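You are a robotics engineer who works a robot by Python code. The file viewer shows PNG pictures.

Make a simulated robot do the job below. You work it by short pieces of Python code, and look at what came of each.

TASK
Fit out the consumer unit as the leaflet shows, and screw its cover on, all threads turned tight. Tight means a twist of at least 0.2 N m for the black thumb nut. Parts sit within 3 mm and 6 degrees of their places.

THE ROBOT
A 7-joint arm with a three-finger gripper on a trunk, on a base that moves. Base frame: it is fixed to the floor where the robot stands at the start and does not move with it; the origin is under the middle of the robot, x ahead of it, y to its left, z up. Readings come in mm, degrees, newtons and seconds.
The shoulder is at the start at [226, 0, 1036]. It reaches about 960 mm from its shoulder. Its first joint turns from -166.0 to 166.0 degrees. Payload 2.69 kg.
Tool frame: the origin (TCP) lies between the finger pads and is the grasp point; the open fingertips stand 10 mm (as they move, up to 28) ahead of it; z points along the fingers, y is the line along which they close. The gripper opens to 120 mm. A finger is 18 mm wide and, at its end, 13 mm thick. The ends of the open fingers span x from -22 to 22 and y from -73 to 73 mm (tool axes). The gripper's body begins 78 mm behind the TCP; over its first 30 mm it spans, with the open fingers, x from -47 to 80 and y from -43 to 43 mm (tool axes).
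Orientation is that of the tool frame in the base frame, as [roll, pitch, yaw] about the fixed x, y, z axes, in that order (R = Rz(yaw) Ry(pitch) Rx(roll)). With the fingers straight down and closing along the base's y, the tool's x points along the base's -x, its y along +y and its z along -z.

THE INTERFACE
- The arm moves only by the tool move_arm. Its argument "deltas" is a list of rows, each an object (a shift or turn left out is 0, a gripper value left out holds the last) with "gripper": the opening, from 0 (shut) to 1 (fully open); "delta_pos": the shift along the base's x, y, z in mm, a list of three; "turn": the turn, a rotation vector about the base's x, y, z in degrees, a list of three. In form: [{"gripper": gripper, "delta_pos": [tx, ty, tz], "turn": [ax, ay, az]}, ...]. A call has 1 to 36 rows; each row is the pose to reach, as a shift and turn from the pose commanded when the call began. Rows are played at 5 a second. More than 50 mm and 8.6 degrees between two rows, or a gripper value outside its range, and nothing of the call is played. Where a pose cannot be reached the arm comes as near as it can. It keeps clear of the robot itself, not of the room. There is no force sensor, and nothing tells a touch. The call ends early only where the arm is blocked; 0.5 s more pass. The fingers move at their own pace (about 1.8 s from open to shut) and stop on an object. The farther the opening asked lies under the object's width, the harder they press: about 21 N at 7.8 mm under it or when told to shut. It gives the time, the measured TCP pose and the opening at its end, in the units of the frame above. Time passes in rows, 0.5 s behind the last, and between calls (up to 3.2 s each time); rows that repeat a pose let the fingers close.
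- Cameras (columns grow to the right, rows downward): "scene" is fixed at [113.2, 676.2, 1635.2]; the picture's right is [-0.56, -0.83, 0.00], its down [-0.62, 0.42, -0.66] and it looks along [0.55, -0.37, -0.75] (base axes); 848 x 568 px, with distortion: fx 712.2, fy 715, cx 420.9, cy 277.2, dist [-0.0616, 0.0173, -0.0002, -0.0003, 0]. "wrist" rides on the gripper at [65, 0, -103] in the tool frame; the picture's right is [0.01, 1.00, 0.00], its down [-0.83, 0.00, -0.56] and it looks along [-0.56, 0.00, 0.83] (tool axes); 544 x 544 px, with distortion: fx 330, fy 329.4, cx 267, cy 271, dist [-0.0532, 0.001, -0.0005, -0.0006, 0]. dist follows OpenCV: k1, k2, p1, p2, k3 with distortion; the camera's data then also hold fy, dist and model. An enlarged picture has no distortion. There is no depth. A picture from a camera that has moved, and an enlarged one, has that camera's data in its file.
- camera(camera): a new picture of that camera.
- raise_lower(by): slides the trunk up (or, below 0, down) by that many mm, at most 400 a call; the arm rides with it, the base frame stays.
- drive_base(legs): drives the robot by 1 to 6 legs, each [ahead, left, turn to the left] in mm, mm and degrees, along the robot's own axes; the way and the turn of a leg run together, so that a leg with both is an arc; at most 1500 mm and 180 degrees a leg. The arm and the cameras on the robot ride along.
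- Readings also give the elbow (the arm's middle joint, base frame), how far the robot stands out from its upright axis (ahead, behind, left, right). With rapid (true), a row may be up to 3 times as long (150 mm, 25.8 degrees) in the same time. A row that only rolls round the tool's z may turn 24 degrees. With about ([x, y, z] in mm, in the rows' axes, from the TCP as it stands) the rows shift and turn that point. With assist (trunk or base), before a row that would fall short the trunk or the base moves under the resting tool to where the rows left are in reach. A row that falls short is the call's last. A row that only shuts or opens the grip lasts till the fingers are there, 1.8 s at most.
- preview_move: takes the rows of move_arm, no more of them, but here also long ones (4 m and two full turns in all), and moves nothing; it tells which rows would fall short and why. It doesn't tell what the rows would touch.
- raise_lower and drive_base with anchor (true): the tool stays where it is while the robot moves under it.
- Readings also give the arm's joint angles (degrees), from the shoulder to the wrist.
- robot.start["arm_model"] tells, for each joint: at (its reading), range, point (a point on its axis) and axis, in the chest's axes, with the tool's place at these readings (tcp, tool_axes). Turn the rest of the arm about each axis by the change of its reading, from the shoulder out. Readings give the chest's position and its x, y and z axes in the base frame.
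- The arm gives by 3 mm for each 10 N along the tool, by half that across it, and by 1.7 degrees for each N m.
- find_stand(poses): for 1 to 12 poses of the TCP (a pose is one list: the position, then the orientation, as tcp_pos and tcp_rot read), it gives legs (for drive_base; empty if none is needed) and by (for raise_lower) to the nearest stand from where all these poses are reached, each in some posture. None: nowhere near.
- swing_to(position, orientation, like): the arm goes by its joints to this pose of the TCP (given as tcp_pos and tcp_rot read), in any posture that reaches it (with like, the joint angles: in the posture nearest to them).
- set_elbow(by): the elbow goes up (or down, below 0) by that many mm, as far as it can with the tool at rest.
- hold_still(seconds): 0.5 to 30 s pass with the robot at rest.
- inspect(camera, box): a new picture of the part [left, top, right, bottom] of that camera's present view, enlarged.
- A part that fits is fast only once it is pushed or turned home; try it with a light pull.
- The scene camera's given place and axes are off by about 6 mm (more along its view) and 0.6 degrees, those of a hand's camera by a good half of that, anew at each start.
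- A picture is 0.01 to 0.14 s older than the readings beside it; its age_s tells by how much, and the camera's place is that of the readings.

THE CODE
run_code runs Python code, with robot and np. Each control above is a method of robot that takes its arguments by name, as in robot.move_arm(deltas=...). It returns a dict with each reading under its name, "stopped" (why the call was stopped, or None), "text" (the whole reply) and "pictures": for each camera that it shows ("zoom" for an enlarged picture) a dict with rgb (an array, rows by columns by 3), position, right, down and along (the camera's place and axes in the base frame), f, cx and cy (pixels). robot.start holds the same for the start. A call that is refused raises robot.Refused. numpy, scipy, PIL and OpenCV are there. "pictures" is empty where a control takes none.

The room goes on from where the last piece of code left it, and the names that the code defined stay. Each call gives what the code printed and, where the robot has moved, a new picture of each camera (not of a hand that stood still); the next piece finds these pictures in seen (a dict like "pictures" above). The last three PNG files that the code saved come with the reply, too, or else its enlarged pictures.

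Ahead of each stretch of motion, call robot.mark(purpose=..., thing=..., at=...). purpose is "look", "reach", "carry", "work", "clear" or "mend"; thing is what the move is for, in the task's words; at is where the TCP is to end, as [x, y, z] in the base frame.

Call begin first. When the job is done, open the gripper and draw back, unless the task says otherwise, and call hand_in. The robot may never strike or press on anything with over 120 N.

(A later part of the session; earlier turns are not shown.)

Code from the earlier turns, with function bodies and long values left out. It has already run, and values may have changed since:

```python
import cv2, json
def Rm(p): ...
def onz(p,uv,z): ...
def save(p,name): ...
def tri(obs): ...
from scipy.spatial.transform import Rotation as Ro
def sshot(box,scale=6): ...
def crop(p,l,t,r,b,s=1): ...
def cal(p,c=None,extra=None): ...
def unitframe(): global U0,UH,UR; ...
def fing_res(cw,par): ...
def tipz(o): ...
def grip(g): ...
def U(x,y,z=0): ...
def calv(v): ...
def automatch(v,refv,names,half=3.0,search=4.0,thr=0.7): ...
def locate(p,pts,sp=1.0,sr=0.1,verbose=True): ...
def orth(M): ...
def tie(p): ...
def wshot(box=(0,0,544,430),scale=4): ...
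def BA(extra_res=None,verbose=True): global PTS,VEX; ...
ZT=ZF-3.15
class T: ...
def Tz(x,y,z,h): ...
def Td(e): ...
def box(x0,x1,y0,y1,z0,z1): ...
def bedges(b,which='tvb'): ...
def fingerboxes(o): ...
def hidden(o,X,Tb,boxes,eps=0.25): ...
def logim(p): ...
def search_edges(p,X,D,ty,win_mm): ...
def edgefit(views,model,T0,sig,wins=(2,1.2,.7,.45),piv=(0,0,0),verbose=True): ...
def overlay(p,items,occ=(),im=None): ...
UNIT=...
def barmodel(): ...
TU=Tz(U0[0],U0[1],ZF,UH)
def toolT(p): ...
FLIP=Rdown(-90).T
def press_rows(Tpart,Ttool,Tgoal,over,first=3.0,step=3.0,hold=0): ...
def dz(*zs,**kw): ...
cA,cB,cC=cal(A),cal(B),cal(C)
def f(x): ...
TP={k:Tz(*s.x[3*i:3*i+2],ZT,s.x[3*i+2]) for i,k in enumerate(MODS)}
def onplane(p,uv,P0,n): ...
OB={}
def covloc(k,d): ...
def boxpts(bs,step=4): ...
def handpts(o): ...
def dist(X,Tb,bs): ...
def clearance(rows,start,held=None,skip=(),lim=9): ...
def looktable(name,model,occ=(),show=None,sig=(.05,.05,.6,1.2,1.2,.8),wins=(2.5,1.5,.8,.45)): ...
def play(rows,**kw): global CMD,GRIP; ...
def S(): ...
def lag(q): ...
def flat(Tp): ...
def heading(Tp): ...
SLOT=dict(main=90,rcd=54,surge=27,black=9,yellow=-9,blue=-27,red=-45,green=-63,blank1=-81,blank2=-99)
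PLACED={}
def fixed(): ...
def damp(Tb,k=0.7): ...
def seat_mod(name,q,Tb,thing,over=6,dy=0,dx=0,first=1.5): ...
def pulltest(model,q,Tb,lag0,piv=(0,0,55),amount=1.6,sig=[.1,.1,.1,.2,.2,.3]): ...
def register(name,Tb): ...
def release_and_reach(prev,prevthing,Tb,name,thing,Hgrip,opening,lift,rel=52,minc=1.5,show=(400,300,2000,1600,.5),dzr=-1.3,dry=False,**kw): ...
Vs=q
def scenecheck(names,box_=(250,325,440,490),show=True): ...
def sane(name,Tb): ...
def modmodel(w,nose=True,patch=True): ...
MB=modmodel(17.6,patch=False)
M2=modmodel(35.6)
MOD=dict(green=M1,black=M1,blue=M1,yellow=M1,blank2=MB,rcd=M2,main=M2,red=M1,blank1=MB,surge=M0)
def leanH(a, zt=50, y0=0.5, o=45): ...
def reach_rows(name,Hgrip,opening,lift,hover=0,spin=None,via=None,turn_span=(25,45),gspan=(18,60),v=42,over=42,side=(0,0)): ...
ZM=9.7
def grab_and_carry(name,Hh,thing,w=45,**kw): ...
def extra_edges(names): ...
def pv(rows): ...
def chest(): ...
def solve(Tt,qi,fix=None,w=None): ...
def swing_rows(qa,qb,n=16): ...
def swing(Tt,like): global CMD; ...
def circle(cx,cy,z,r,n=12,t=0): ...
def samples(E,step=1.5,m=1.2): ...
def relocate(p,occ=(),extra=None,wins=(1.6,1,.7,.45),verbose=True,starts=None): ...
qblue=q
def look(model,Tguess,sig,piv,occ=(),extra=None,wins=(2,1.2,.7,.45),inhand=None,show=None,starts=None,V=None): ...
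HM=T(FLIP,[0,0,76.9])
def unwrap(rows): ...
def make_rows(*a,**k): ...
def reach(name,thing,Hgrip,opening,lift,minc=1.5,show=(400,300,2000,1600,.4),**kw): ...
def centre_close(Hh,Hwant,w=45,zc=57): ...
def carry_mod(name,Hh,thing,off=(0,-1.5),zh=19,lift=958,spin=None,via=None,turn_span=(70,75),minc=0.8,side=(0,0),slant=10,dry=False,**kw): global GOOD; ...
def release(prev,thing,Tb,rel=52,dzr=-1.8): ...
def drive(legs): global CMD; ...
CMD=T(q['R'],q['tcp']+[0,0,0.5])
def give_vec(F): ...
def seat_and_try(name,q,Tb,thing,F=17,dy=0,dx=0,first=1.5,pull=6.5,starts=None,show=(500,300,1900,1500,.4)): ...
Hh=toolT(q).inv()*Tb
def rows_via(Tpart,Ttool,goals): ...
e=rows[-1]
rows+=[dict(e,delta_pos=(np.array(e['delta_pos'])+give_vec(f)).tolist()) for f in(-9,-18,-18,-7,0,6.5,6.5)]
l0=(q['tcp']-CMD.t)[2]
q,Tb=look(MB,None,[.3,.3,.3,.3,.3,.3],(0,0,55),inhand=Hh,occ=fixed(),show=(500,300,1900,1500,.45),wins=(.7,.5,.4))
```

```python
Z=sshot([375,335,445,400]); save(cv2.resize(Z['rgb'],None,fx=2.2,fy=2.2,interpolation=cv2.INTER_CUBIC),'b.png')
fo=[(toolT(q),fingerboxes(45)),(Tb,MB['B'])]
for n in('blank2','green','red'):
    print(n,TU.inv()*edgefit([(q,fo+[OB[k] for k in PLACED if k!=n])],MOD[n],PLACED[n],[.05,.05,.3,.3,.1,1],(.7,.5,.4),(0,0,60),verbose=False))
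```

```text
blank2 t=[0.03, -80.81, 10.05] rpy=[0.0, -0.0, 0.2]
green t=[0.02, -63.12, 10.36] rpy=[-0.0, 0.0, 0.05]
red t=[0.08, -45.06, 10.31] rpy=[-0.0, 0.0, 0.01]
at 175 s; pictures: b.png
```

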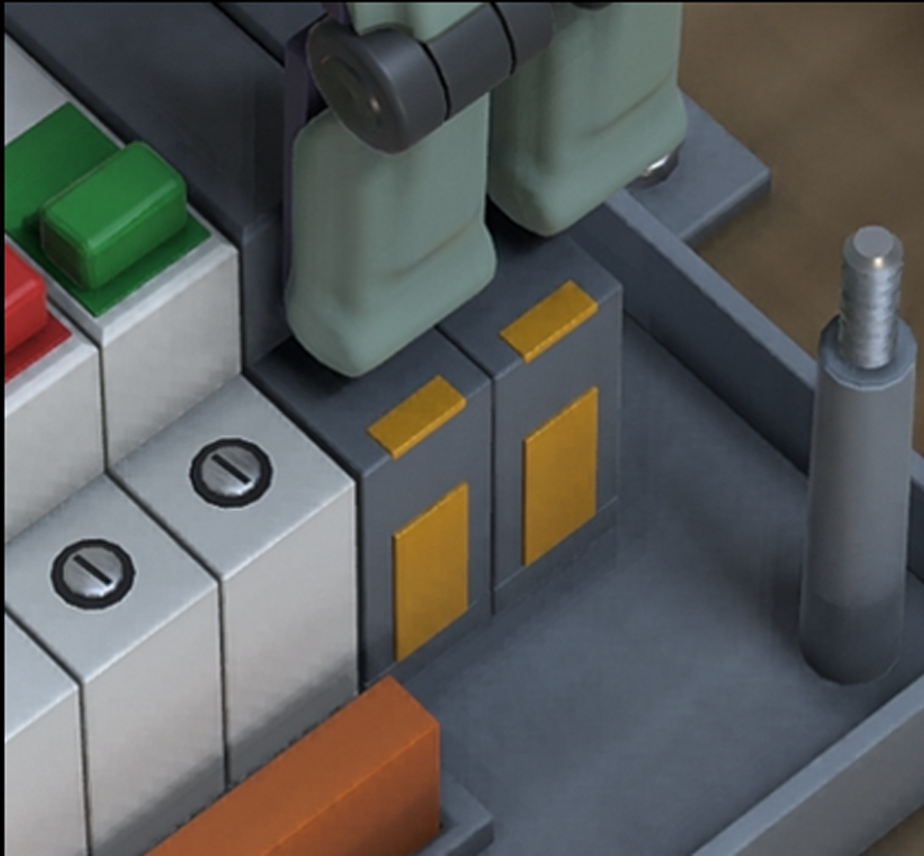

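```python
def cartmodel(zb=8.9,zt=30.6,h=8.8,L=22.5,c=1.0,pl=14,pw=4.5):
    E=[]
    for s in(-1,1):
        E+=[((L-1.5,s*(h-c),zt),(-L+1.5,s*(h-c),zt),0),((L-1.5,s*h,zt-c),(-L+1.5,s*h,zt-c),0),((L-1.5,s*h,zb+.6),(-L+1.5,s*h,zb+.6),0),((s*(L-c),-h+1.5,zt),(s*(L-c),h-1.5,zt),0),((s*L,-h+1.5,zb+.6),(s*L,h-1.5,zb+.6),0)]
        E+=[((x*(L-.15),s*(h-.3),zb+1),(x*(L-.15),s*(h-.3),zt-1),0) for x in(-1,1)]
    E+=bedges(box(-4.5,4.5,-5,5,0,zt+.1),'t')+bedges(box(-pl,pl,-pw,pw,.4,zb),'vb')
    return dict(B=[box(-L,L,-h,h,zb+.6,zt-c),box(-L+c,L-c,-h+c,h-c,zb,zt),box(-pl,pl,-pw,pw,.4,zb)],E=E)
CART=cartmodel()
Z=sshot([362,198,410,246]); cz=cal(Z)
Tc=edgefit([(cz,[]),(Vs,[])],CART,TP['cart'],[.02,.02,1.5,1.5,1.5,1],(2,1.2,.7,.45)); print(Tc)
i1=overlay(cz,[(CART,Tc,(0,255,255))]); i2=overlay(Vs,[(CART,Tc,(0,255,255))])[1190:1440,830:1300]
save(cv2.resize(i1,None,fx=2.5,fy=2.5,interpolation=cv2.INTER_CUBIC),'a.png'); save(cv2.resize(np.vstack([i2,Vs['rgb'][1190:1440,830:1300]]),None,fx=2,fy=2,interpolation=cv2.INTER_CUBIC),'b.png')
Tsb=PLACED['surge']; qi=dict(qblue); Ti=Tsb.inv(); qi['position']=Ti(qblue['position']); qi['right'],qi['down'],qi['along']=Rm(qblue)@Ti.R.T
print('socket',onz(qi,np.array([(352,143),(559,141),(556,226),(358,226),(365,150),(545,148),(541,216),(369,218)])/0.6+[400,100],44).round(1))
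```

```text
fit [(74, 225, 0.17), (198, 209, 0.06)] corr [-0.    0.   -0.31 -2.49  1.26  2.77]
t=[843.7, 236.37, 801.44] rpy=[-0.0, 0.0, 5.27]
socket [[-15.6   5.9  44. ]
 [ 16.5   5.9  44. ]
 [ 16.8  -5.8  44. ]
 [-15.5  -5.6  44. ]
 [-13.6   4.9  44. ]
 [ 14.4   5.   44. ]
 [ 14.2  -4.3  44. ]
 [-13.6  -4.4  44. ]]
at 175 s; pictures: a.png, b.png
```

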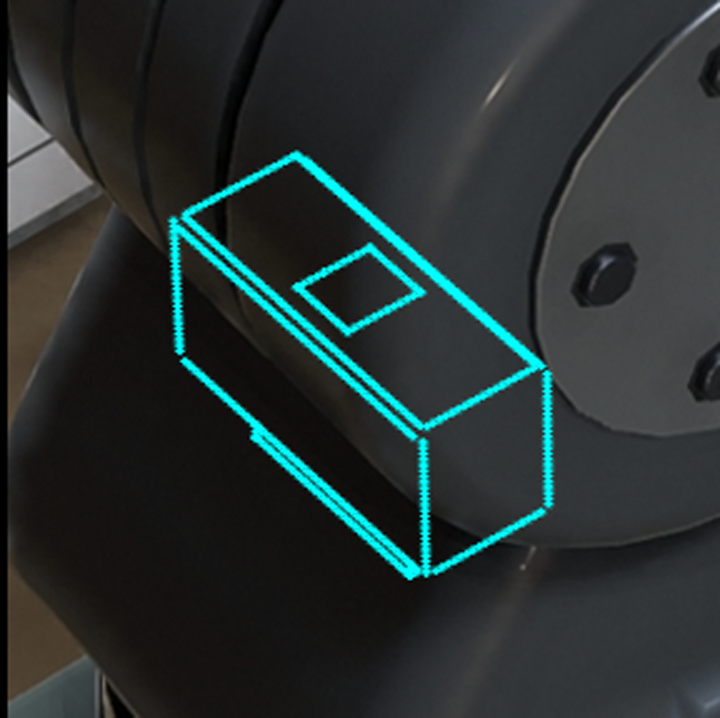

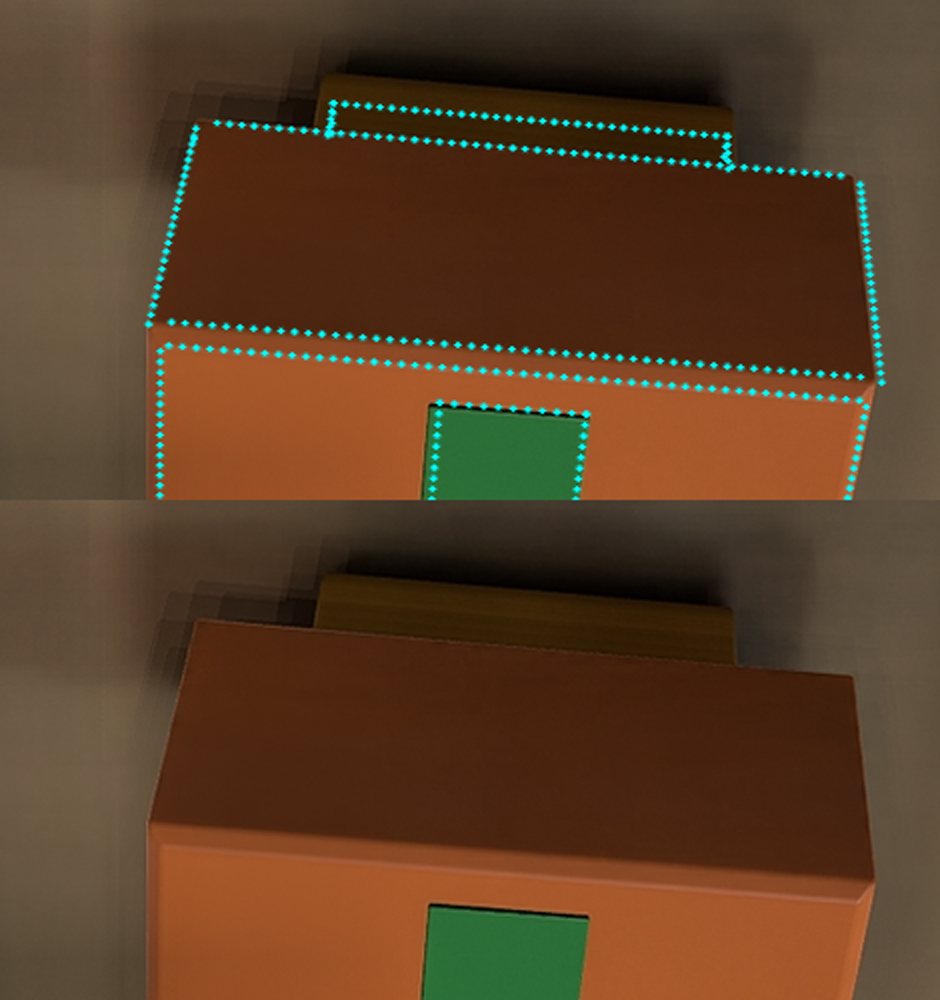

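```python
for zb in(11,12,13):
    CART=cartmodel(zb,zb+21.4,pl=14.5); 
    Tc=edgefit([(cC,[(TP['main'],M2['B'])]),(Vs,[])],CART,Tz(843.7,236.4,ZT,5.3),[.02,.02,1.5,1.5,1.5,1],(2,1.2,.7,.45)); print(zb,Tc,Tc.t[2]-ZT)
CART=cartmodel(12,33.4,pl=14.5); Tc=edgefit([(cC,[(TP['main'],M2['B'])]),(Vs,[])],CART,Tz(843.7,236.4,ZT,5.3),[.02,.02,1.5,1.5,1.5,1],(2,1.2,.7,.45))
i1=overlay(cC,[(CART,Tc,(0,255,255))],[(TP['main'],M2['B'])])[290:540,200:450]; i2=overlay(Vs,[(CART,Tc,(0,255,255))])[1200:1520,860:1310]
save(np.hstack([cv2.resize(i1,(640,640),interpolation=cv2.INTER_CUBIC),cv2.resize(i2,None,fx=2,fy=2,interpolation=cv2.INTER_CUBIC)]),'a.png')
```

```text
fit [(175, 182, 0.14), (184, 211, 0.07)] corr [-0.   -0.   -0.3   0.69  0.01  0.97]
11 t=[844.39, 236.47, 799.65] rpy=[-0.0, -0.0, 5.0] 0.9686848691915202
  fit [(173, 183, 0.14), (190, 213, 0.07)] corr [-0.   -0.   -0.31  0.68  0.01 -0.04]
12 t=[844.38, 236.47, 798.64] rpy=[-0.0, -0.0, 4.99] -0.0356898264302572
  fit [(177, 184, 0.14), (197, 213, 0.07)] corr [ 0.   -0.   -0.34  0.68  0.02 -1.01]
13 t=[844.37, 236.48, 797.66] rpy=[0.0, -0.0, 4.96] -1.013867294854549
  fit [(173, 183, 0.14), (190, 213, 0.07)] corr [-0.   -0.   -0.31  0.68  0.01 -0.04]
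at 175 s; pictures: a.png
```

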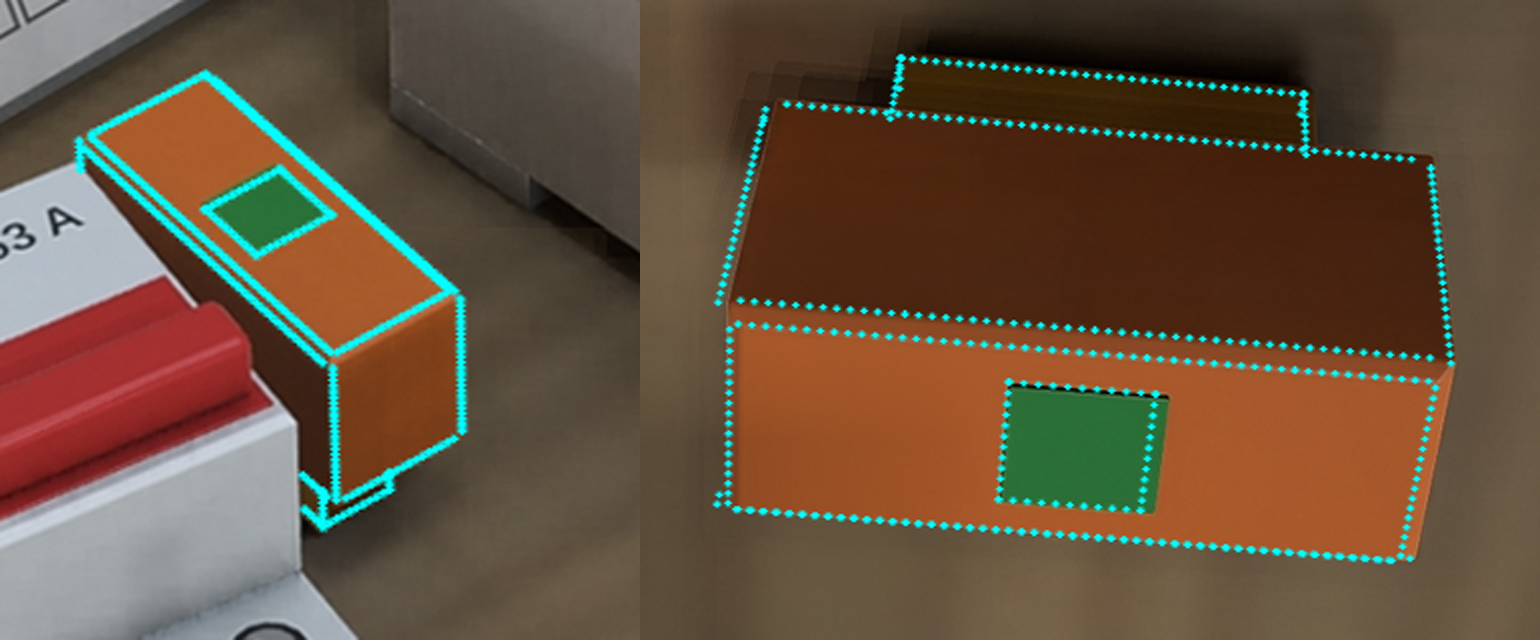

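```python
CART=cartmodel(12,33.4,pl=14.9,L=22.4); CART['E']=[e for e in CART['E'] if not(abs(e[0][2]-33.5)<.01)]+bedges(box(-5,5,-5,5,0,33.7),'t')
MOD['cart']=CART; TP['cart']=Tz(844.2,236.4,ZT,5.0); OB['cart']=(TP['cart'],CART['B']); SLOT['cart']=27
HC=T(FLIP,[0,0,47.0])
Tb.t[2]-=0.6
release('blank1','second grey blank',Tb,dzr=-1.5)
q,Hh=reach('cart','orange surge cartridge',HC,57,935,over=62,turn_span=(40,50),show=(700,500,1700,1400,.7))
z=scenecheck(['red','green','blank2','blank1'],(245,325,440,480))
```

```text
t 175.6 tcp [605.2, 366.6, 890.8] [-180.0, 0.0, -81.8] open 52.5 q [39, 106, -79, 123, 109, -91, -6] 
12 rows, near: {'green': (6.3, 0), 'blank2': (3.4, 0), 'blank1': (3.2, 0), 'cart': (6.1, 11)}
12 every row is in reach
t 178.5 tcp [844.5, 237.2, 846.8] [179.9, 0.0, -85.0] open 56.1 q [42, 96, -87, 85, 96, -93, -45] 
  fit [(208, 208, 0.12)] corr [-0.   -0.   -0.09  0.62  0.33  0.07]
in hand t=[0.65, -0.19, 47.22] rpy=[179.96, 0.16, -89.91] 
world t=[844.79, 236.78, 798.75] rpy=[-0.0, -0.0, 4.91]
  hand minus command [0.48 0.99 0.29] [ 0.02  0.16 -0.  ]
red t=[0.02, -44.81, 10.35] rpy=[-0.01, 0.04, 0.21]
green t=[-0.01, -63.01, 9.28] rpy=[0.01, -0.03, -0.04]
blank2 t=[0.0, -80.93, 10.03] rpy=[-0.01, 0.03, 0.21]
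blank1 t=[0.01, -98.81, 10.13] rpy=[0.02, 0.02, -0.14]
at 178 s; pictures: scene, wrist, a.png, b.png
```

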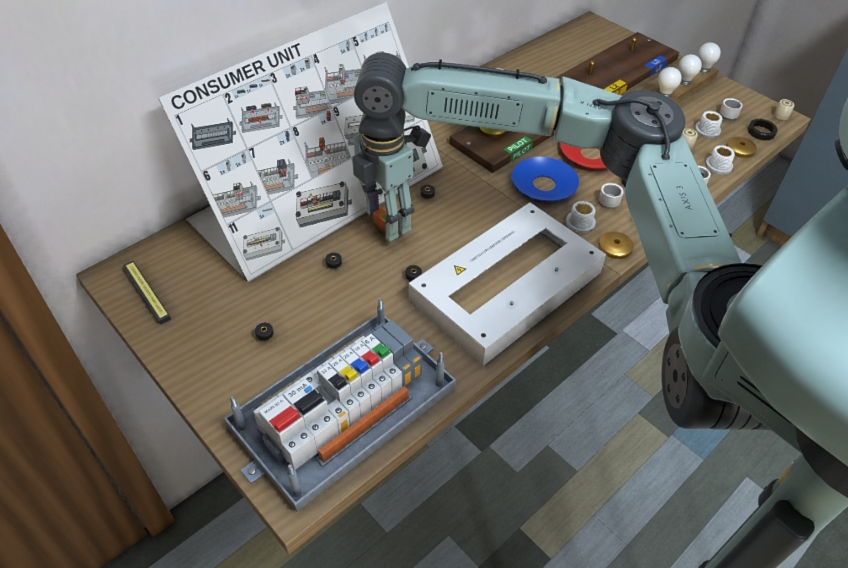

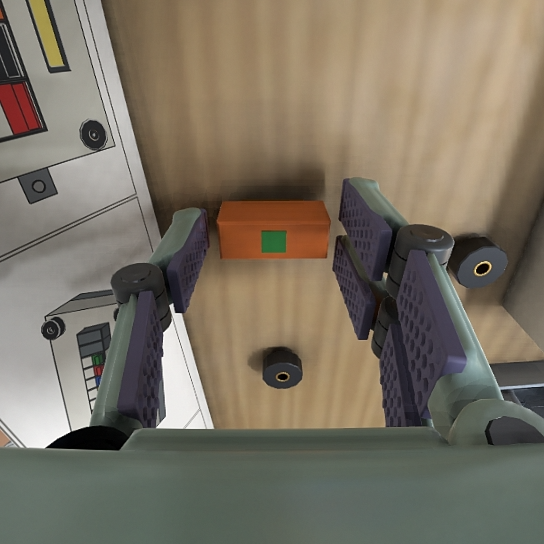

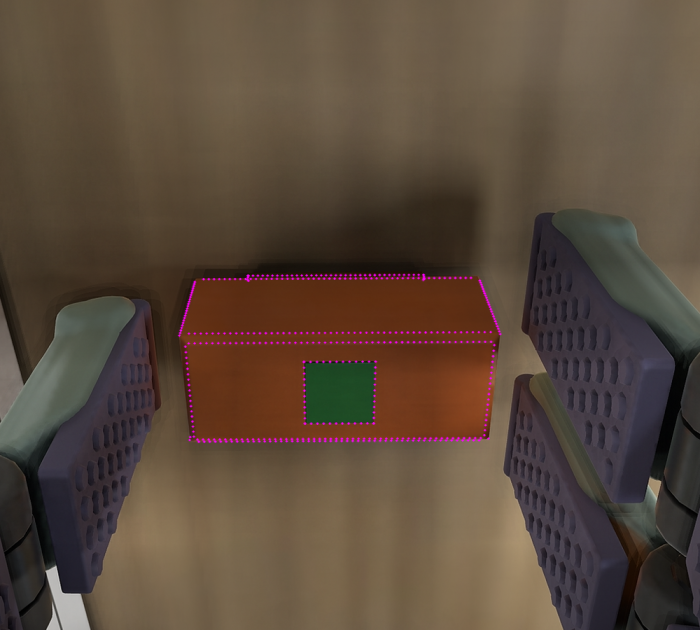

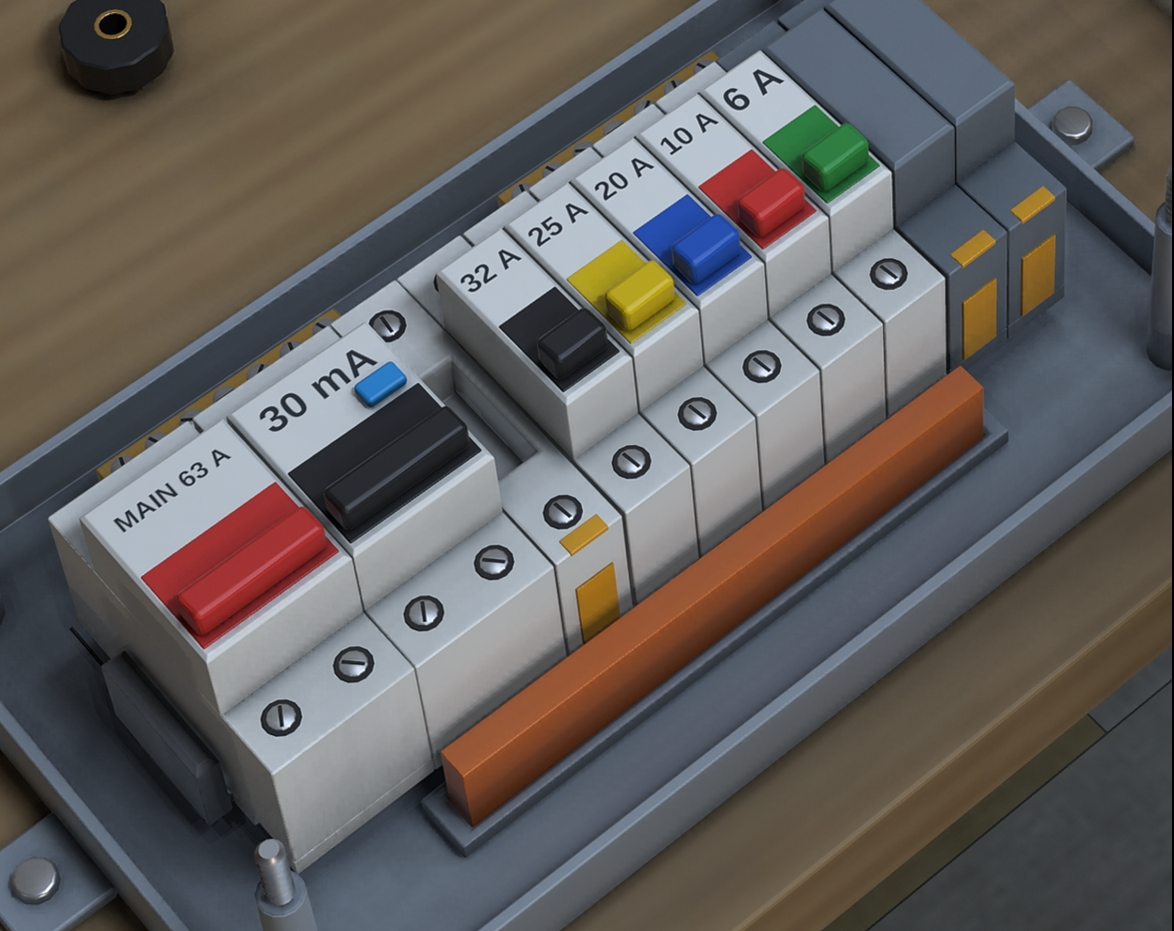

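```python
d=(CMD.R@[0.6,0.1,0]).round(2).tolist(); play([dict(delta_pos=d,gripper=52/120),dict(delta_pos=d,gripper=0)])
Hh=T(Hh.R,[0.05,-0.3,Hh.t[2]]); OB.pop('cart'); ZC=41.7
Tg=TU*T(t=[0,27,77])*Hh.inv()
rows=make_rows([np.r_[CMD.t[:2],905],U(75,27,950),np.r_[Tg.t[:2],950],Tg.t],Tg.R,start=S(),v=40,turn_span=(30,60),v1=2,rad=30)
c=clearance(rows,S(),(Hh,CART['B']),lim=12); assert pv(rows) and min(v[0] for v in c.values())>2
robot.mark(purpose='carry',thing='orange surge cartridge',at=(TU*T(t=[0,27,ZC])*Hh.inv()).t.round().tolist())
play(rows)
q,Tb=look(CART,None,[.4,.4,.4,.5,.5,.5],(0,0,28),inhand=Hh,occ=fixed(),wins=(1,.7,.4),extra=extra_edges(['black','yellow','blue'])); lag(q)
fo=[(toolT(q),fingerboxes(45))]; im=q['rgb'].copy()
for n in('rcd','black','yellow'): im=overlay(q,[(MOD[n],PLACED[n],(255,255,0))],fo+[(Tb,CART['B'])]+[OB[k] for k in PLACED if k!=n],im)
im=overlay(q,[(UNIT,TU,(0,255,255))],fo+fixed()+[(Tb,CART['B'])],im); im=overlay(q,[(CART,Tb,(255,0,255))],fo,im); save(cv2.resize(im[300:1500,500:1900],None,fx=.7,fy=.7,interpolation=cv2.INTER_AREA),'a.png')
```

```text
t 179.9 tcp [844.5, 235.7, 846.1] [179.8, 0.0, -85.0] open 44.7 q [42, 96, -87, 85, 96, -94, -45] 
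15 rows, near: {'rcd': (5.9, 14), 'black': (6.0, 14)}
15 every row is in reach
t 183.4 tcp [586.0, 491.9, 926.5] [179.9, 0.1, -81.7] open 44.7 q [18, 107, -80, 109, 109, -94, 2] 
   start 0 0 inliers 688 of 846 [-0.66  0.11  0.75]
   start -1.3630333595088102 -0.06744247276765508 inliers 690 of 855 [-0.71  0.12  0.75]
  hand at t=[587.24, 491.37, 926.32] rpy=[179.96, 0.02, -81.61] inliers 690 of 855
  fit [(180, 180, 0.05)] corr [-0.77 -0.06 -0.08  0.1   0.38  0.69]
in hand t=[0.04, -0.42, 46.53] rpy=[179.19, 0.22, -89.84] 
in unit t=[-0.43, 26.81, 77.97] rpy=[-0.79, -0.18, 0.05]
  hand minus command [-0.62 -0.27  0.27] [ 0.   -0.12  0.13]
at 183 s; pictures: scene, wrist, a.png
```

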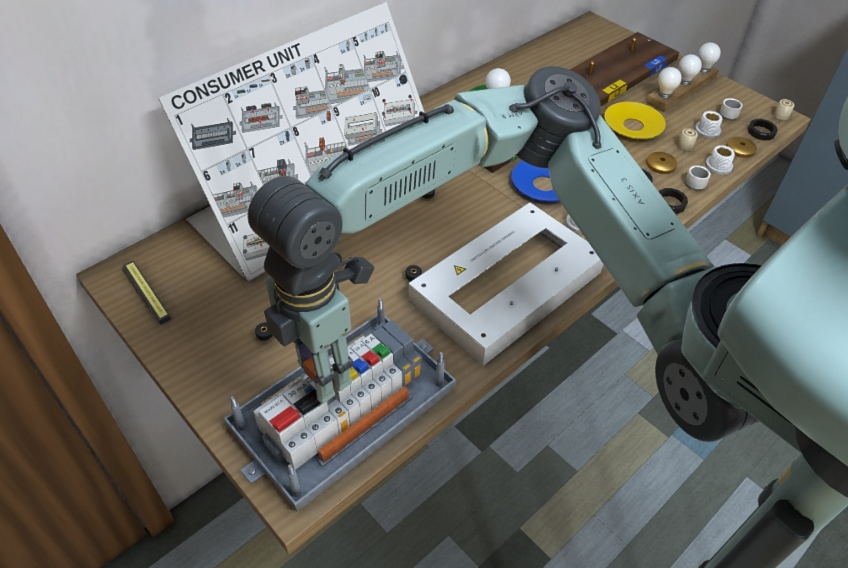

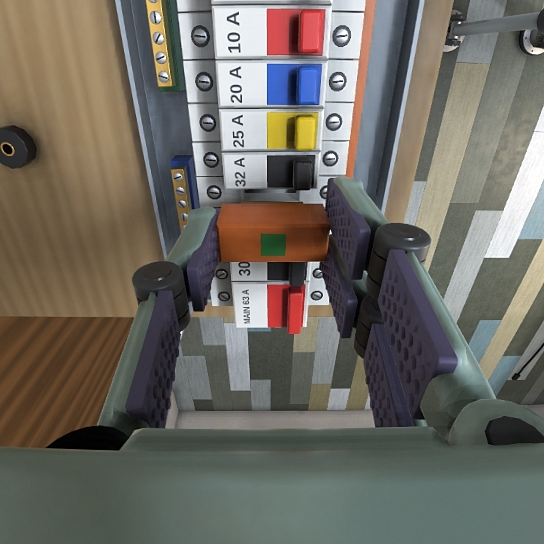

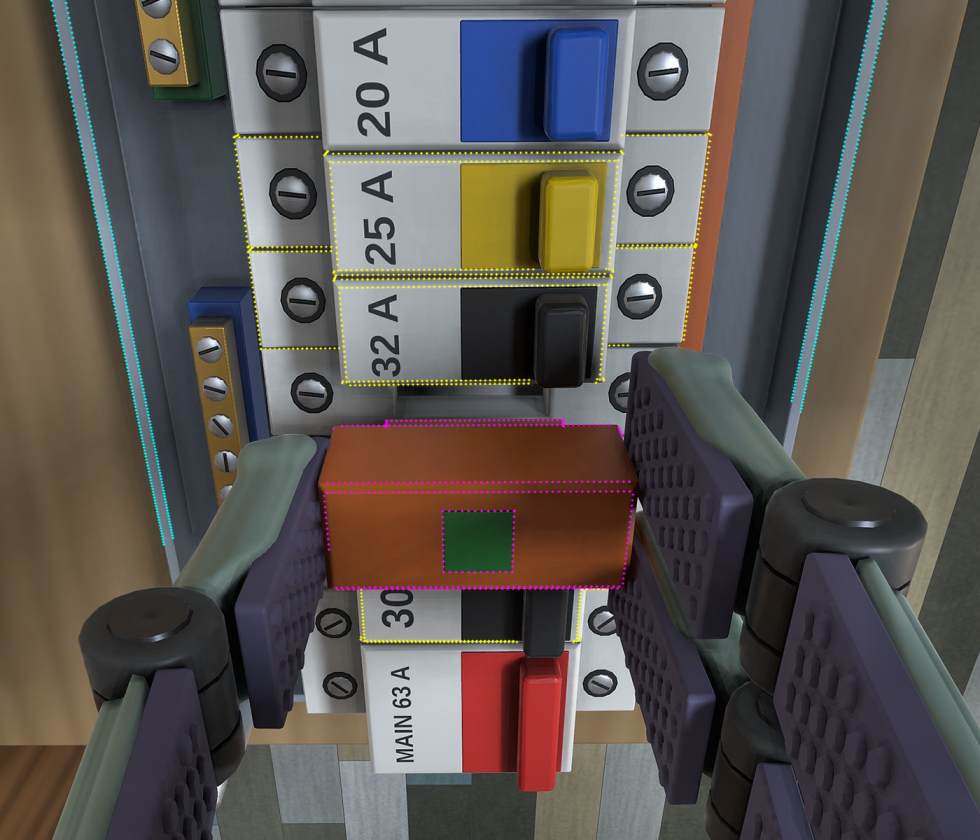

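```python
Tb=Tb*T(t=[0,0,22])*Td(np.array([0.6,0.1,0,0,0,0]))*T(t=[0,0,-22]); Tb.t[2]-=0.4; Hh=toolT(q).inv()*Tb
robot.mark(purpose='work',thing='orange surge cartridge',at=(TU*T(t=[0,27,ZC])*Hh.inv()).t.round().tolist())
play(rows_via(Tb,toolT(q),[TU*T(t=[-0.25,27.05,z]) for z in(75,71,67,64,61,58.5,57)]))
q,Tb=look(CART,None,[.1,.1,.2,.3,.3,.4],(0,0,28),inhand=Hh,occ=fixed(),wins=(.7,.4),extra=extra_edges(['black','yellow','blue']),show=(600,500,1800,1400,.5)); lag(q)
```

```text
t 185.1 tcp [588.3, 491.5, 914.1] [179.8, 0.6, -81.5] open 44.7 q [18, 106, -81, 110, 108, -92, 2] 
  hand at t=[587.59, 491.73, 912.24] rpy=[179.87, 0.68, -81.58] inliers 677 of 824
  fit [(177, 179, 0.1)] corr [-0.04 -0.   -0.04 -0.03  0.07  0.39]
in hand t=[-0.24, -0.36, 46.54] rpy=[179.75, 0.12, -89.79] 
in unit t=[-0.17, 27.92, 63.88] rpy=[0.42, 0.01, 0.03]
  hand minus command [-0.56  0.19  6.76] [ 0.46 -0.05  0.2 ]
at 185 s; pictures: scene, wrist, a.png
```

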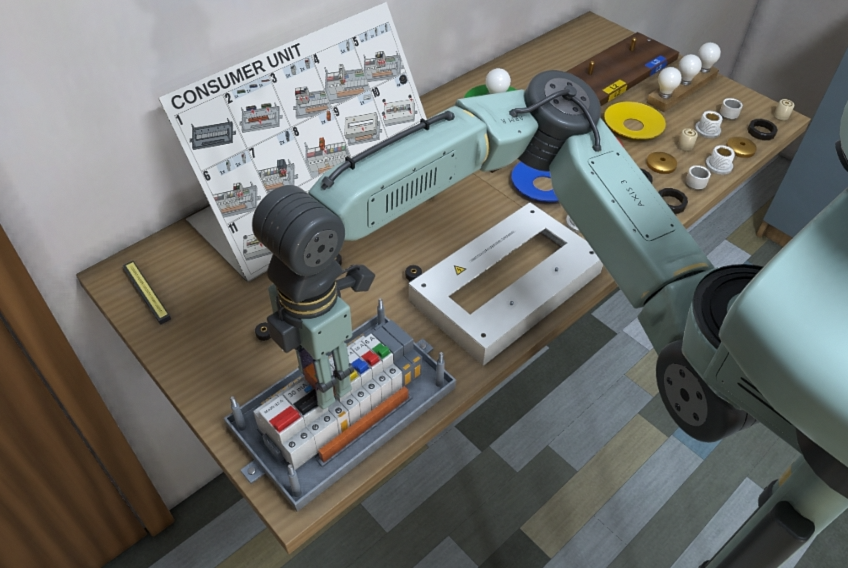

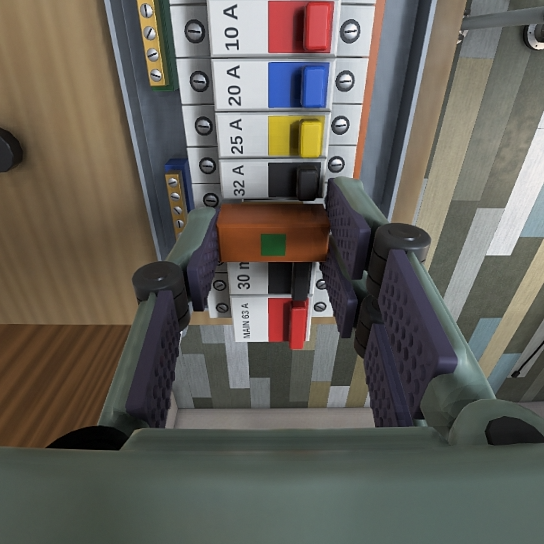

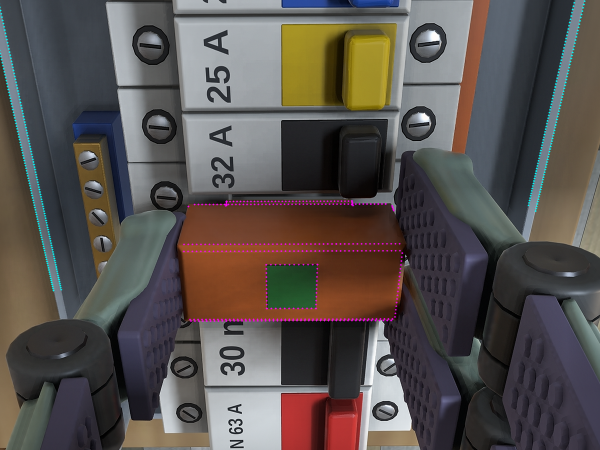

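```python
robot.mark(purpose='mend',thing='orange surge cartridge',at=(CMD.t+[0,0,8]).round().tolist())
Hh=toolT(q).inv()*Tb
play([dict(delta_pos=(UR@[0,0,4]).tolist()),dict(delta_pos=(UR@[0,-0.2,7]).tolist()),dict(delta_pos=(UR@[0,-0.4,7.6]).tolist())])
q,Tb=look(CART,None,[.3,.1,.2,.3,.3,.4],(0,0,28),inhand=Hh,occ=fixed(),wins=(.7,.4),extra=extra_edges(['black','yellow','blue'])); lag(q)
Z=sshot([295,360,365,425]); save(cv2.resize(Z['rgb'],None,fx=2.2,fy=2.2,interpolation=cv2.INTER_CUBIC),'b.png')
qz=crop(q,880,700,1480,1300,1.7); save(qz,'a.png')
```

```text
t 185.9 tcp [587.7, 490.6, 913.1] [179.5, 0.4, -81.6] open 44.7 q [18, 106, -81, 109, 109, -93, 2] 
  hand at t=[587.96, 491.68, 912.39] rpy=[179.64, 0.34, -81.59] inliers 685 of 844
  fit [(179, 179, 0.05)] corr [-0.06 -0.01  0.08  0.01 -0.05  0.07]
in hand t=[-0.16, -0.37, 46.46] rpy=[179.69, 0.14, -89.88] 
in unit t=[0.01, 27.47, 64.1] rpy=[0.03, 0.23, 0.1]
  hand minus command [-0.26  0.53 -0.69] [0.09 0.14 0.19]
at 186 s; pictures: scene, wrist, b.png, a.png
```

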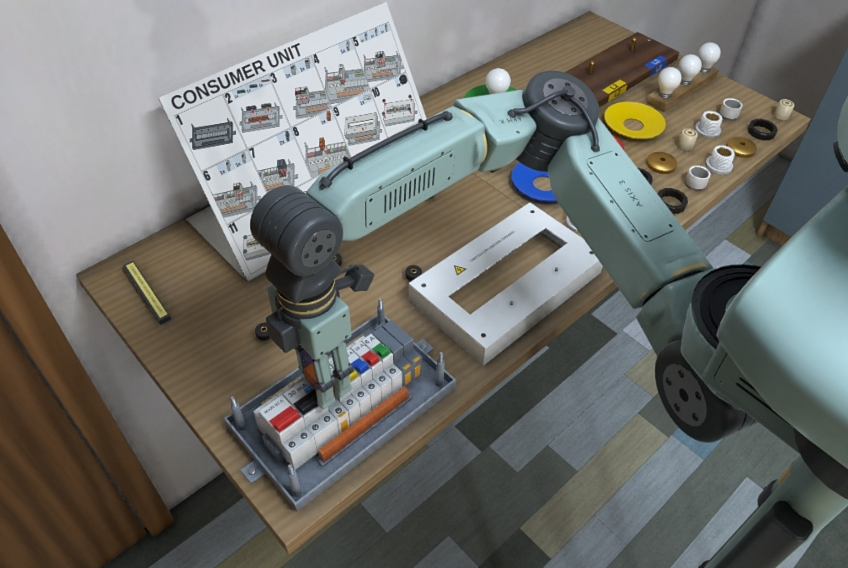

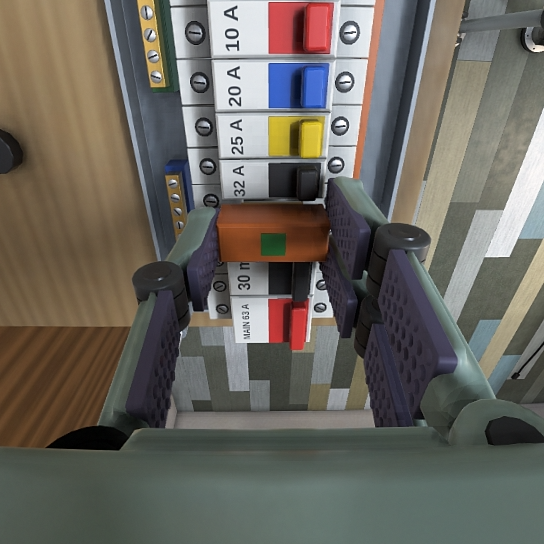

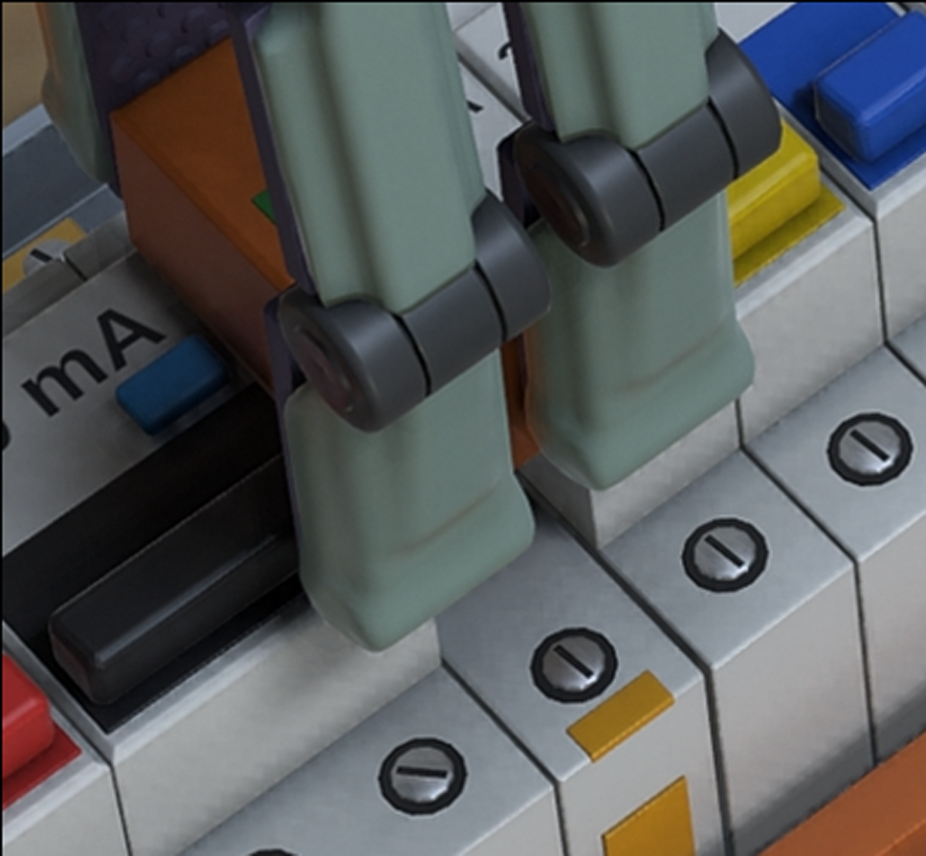

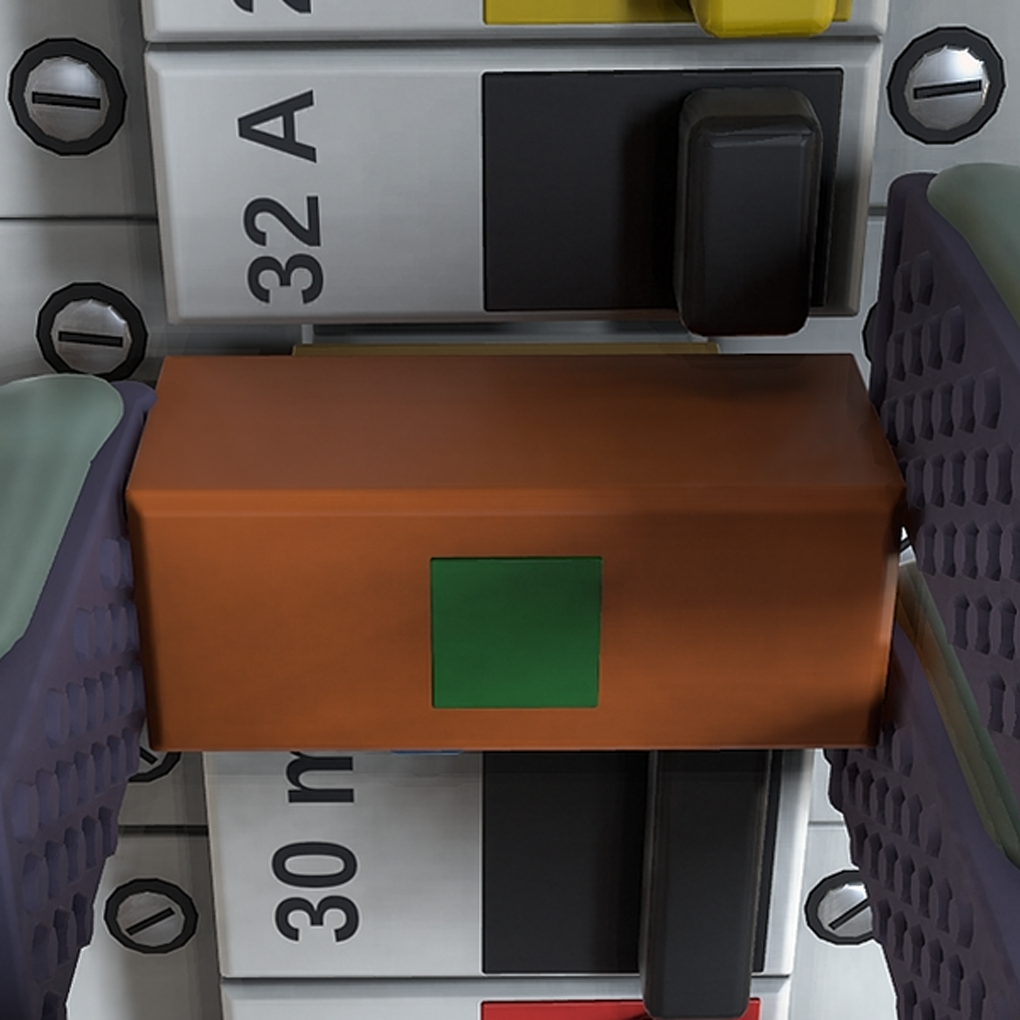

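```python
Hh=toolT(q).inv()*Tb
play(rows_via(Tb,toolT(q),[TU*T(t=[-0.2,26.65,z]) for z in(64.6,64.6,63.3,62,60.3)]))
q,Tb=look(CART,None,[.1,.1,.2,.3,.3,.4],(0,0,28),inhand=Hh,occ=fixed(),wins=(.7,.4),extra=extra_edges(['black','yellow','blue'])); lag(q)
save(crop(q,880,700,1480,1300,1.2),'a.png')
```

```text
t 187.2 tcp [588.6, 491.7, 911.6] [180.0, 0.5, -82.1] open 44.7 q [18, 106, -81, 110, 108, -93, 2] 
   start 0 0 inliers 678 of 808 [0.01 0.79 0.56]
   start 0.0758864991480956 1.1696333969535333 inliers 672 of 808 [0.01 0.8  0.56]
  hand at t=[587.95, 490.68, 909.94] rpy=[-179.98, 0.38, -81.95] inliers 678 of 808
  fit [(152, 152, 0.09)] corr [-0.   -0.01  0.02  0.01 -0.02  0.07]
in hand t=[-0.13, -0.38, 46.39] rpy=[179.69, 0.14, -89.9] 
in unit t=[0.18, 26.49, 61.72] rpy=[0.07, -0.16, -0.23]
  hand minus command [0.01 0.38 0.66] [ 0.19 -0.01 -0.06]
at 187 s; pictures: scene, wrist, a.png
```

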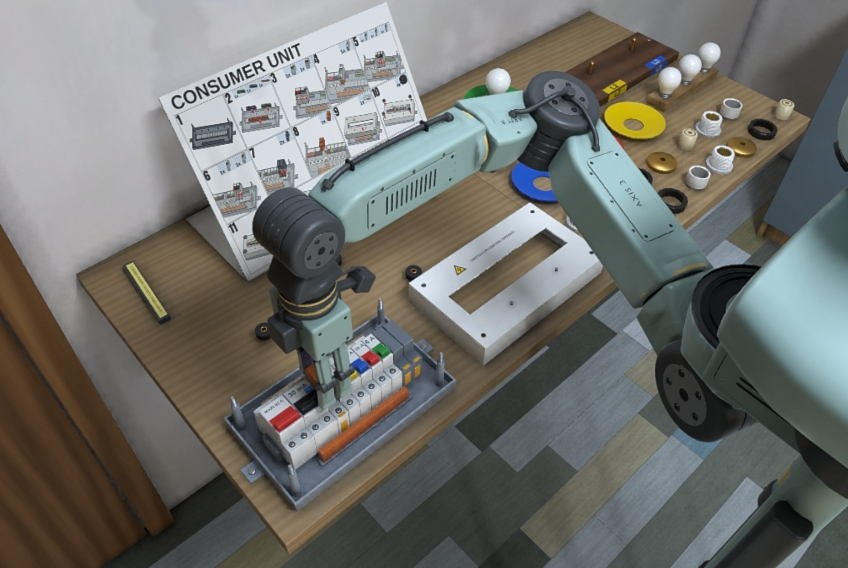

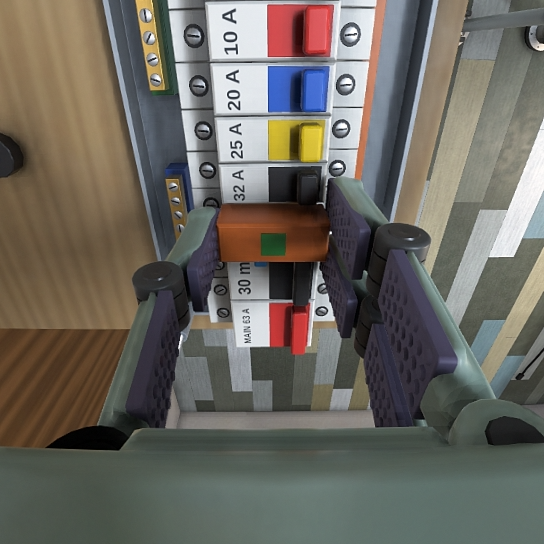

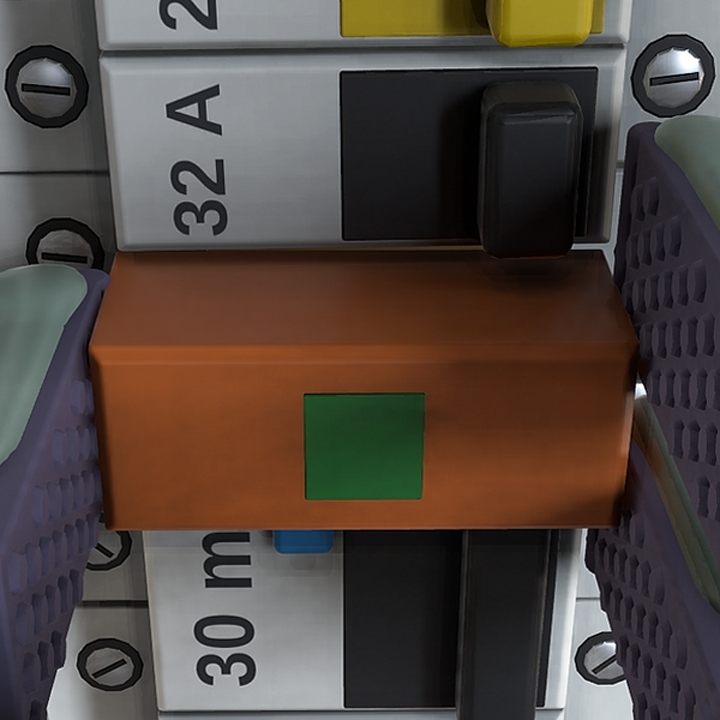

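```python
robot.mark(purpose='work',thing='orange surge cartridge',at=(TU*T(t=[0,27,ZC])*Hh.inv()).t.round().tolist())
def step_cart(goals,show=True):
    global q,Tb,Hh
    Hh=toolT(q).inv()*Tb
    play([dict(delta_pos=(UR@g).tolist()) for g in goals])
    q,Tb=look(CART,None,[.2,.1,.2,.3,.3,.6],(0,0,28),inhand=Hh,occ=fixed(),wins=(.7,.4),extra=extra_edges(['black','yellow','blue'])); lag(q)
    save(crop(q,880,700,1480,1300,0.9),'a.png')
step_cart([[-0.2,0.1,-2],[-0.35,0.2,-4.5],[-0.35,0.25,-7],[-0.35,0.25,-9]])
```

```text
t 188.3 tcp [586.8, 490.6, 905.3] [-179.9, 0.5, -82.0] open 44.7 q [18, 106, -82, 110, 108, -92, 2] 
  hand at t=[587.45, 490.67, 904.81] rpy=[-179.81, 0.37, -81.89] inliers 641 of 779
  fit [(132, 132, 0.09)] corr [ 0.01 -0.    0.04 -0.02 -0.04  0.07]
in hand t=[-0.1, -0.36, 46.32] rpy=[179.7, 0.14, -89.94] 
in unit t=[-0.19, 26.51, 56.66] rpy=[0.07, -0.34, -0.14]
  hand minus command [-0.1   0.18  4.53] [ 0.19 -0.18 -0.  ]
at 188 s; pictures: scene, wrist, a.png
```

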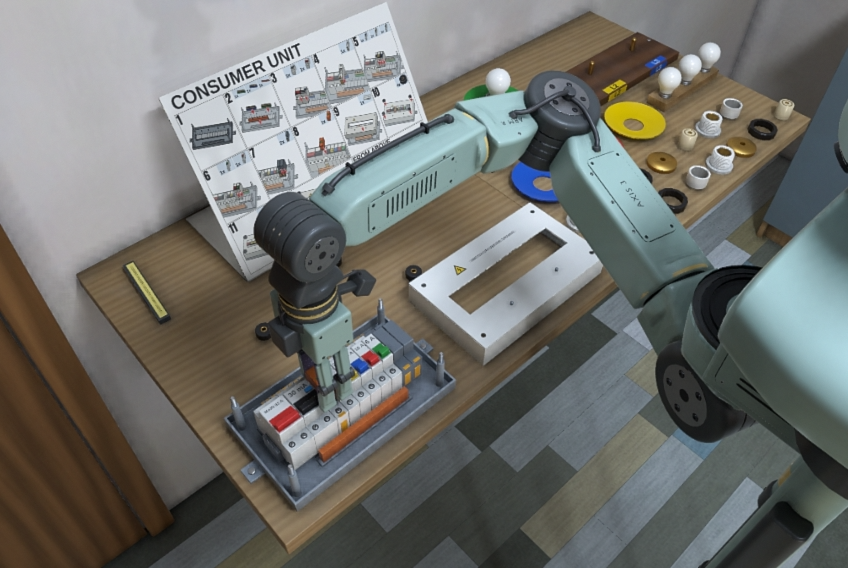

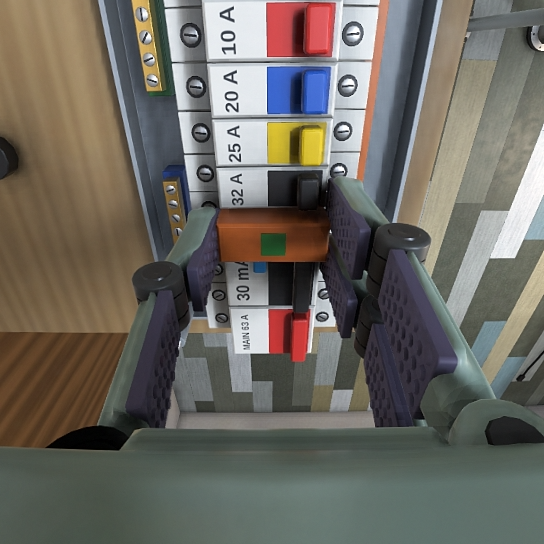

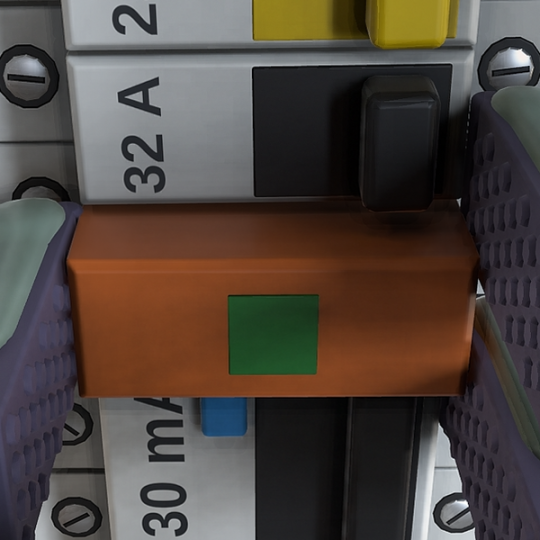

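```python
robot.mark(purpose='mend',thing='orange surge cartridge',at=(CMD.t+[0,0,2]).round().tolist())
step_cart([[0,0,3],[-0.2,0.1,4.8],[-0.55,0.35,4.8],[-0.55,0.45,3.6],[-0.55,0.7,3.2],[-0.55,0.9,3.0],[-0.55,0.7,2.0]])
```

```text
t 189.8 tcp [586.7, 490.7, 905.2] [-179.9, 0.3, -82.0] open 44.7 q [18, 106, -82, 110, 108, -92, 2] 
  hand at t=[587.39, 490.75, 904.75] rpy=[-179.79, 0.22, -81.9] inliers 638 of 784
  fit [(132, 132, 0.1)] corr [ 0.01 -0.    0.02  0.01 -0.03  0.04]
in hand t=[-0.08, -0.37, 46.28] rpy=[179.71, 0.15, -89.95] 
in unit t=[-0.21, 26.45, 56.65] rpy=[-0.07, -0.36, -0.13]
  hand minus command [ 0.49 -0.36  2.47] [ 0.05 -0.22 -0.02]
at 190 s; pictures: scene, wrist, a.png
```

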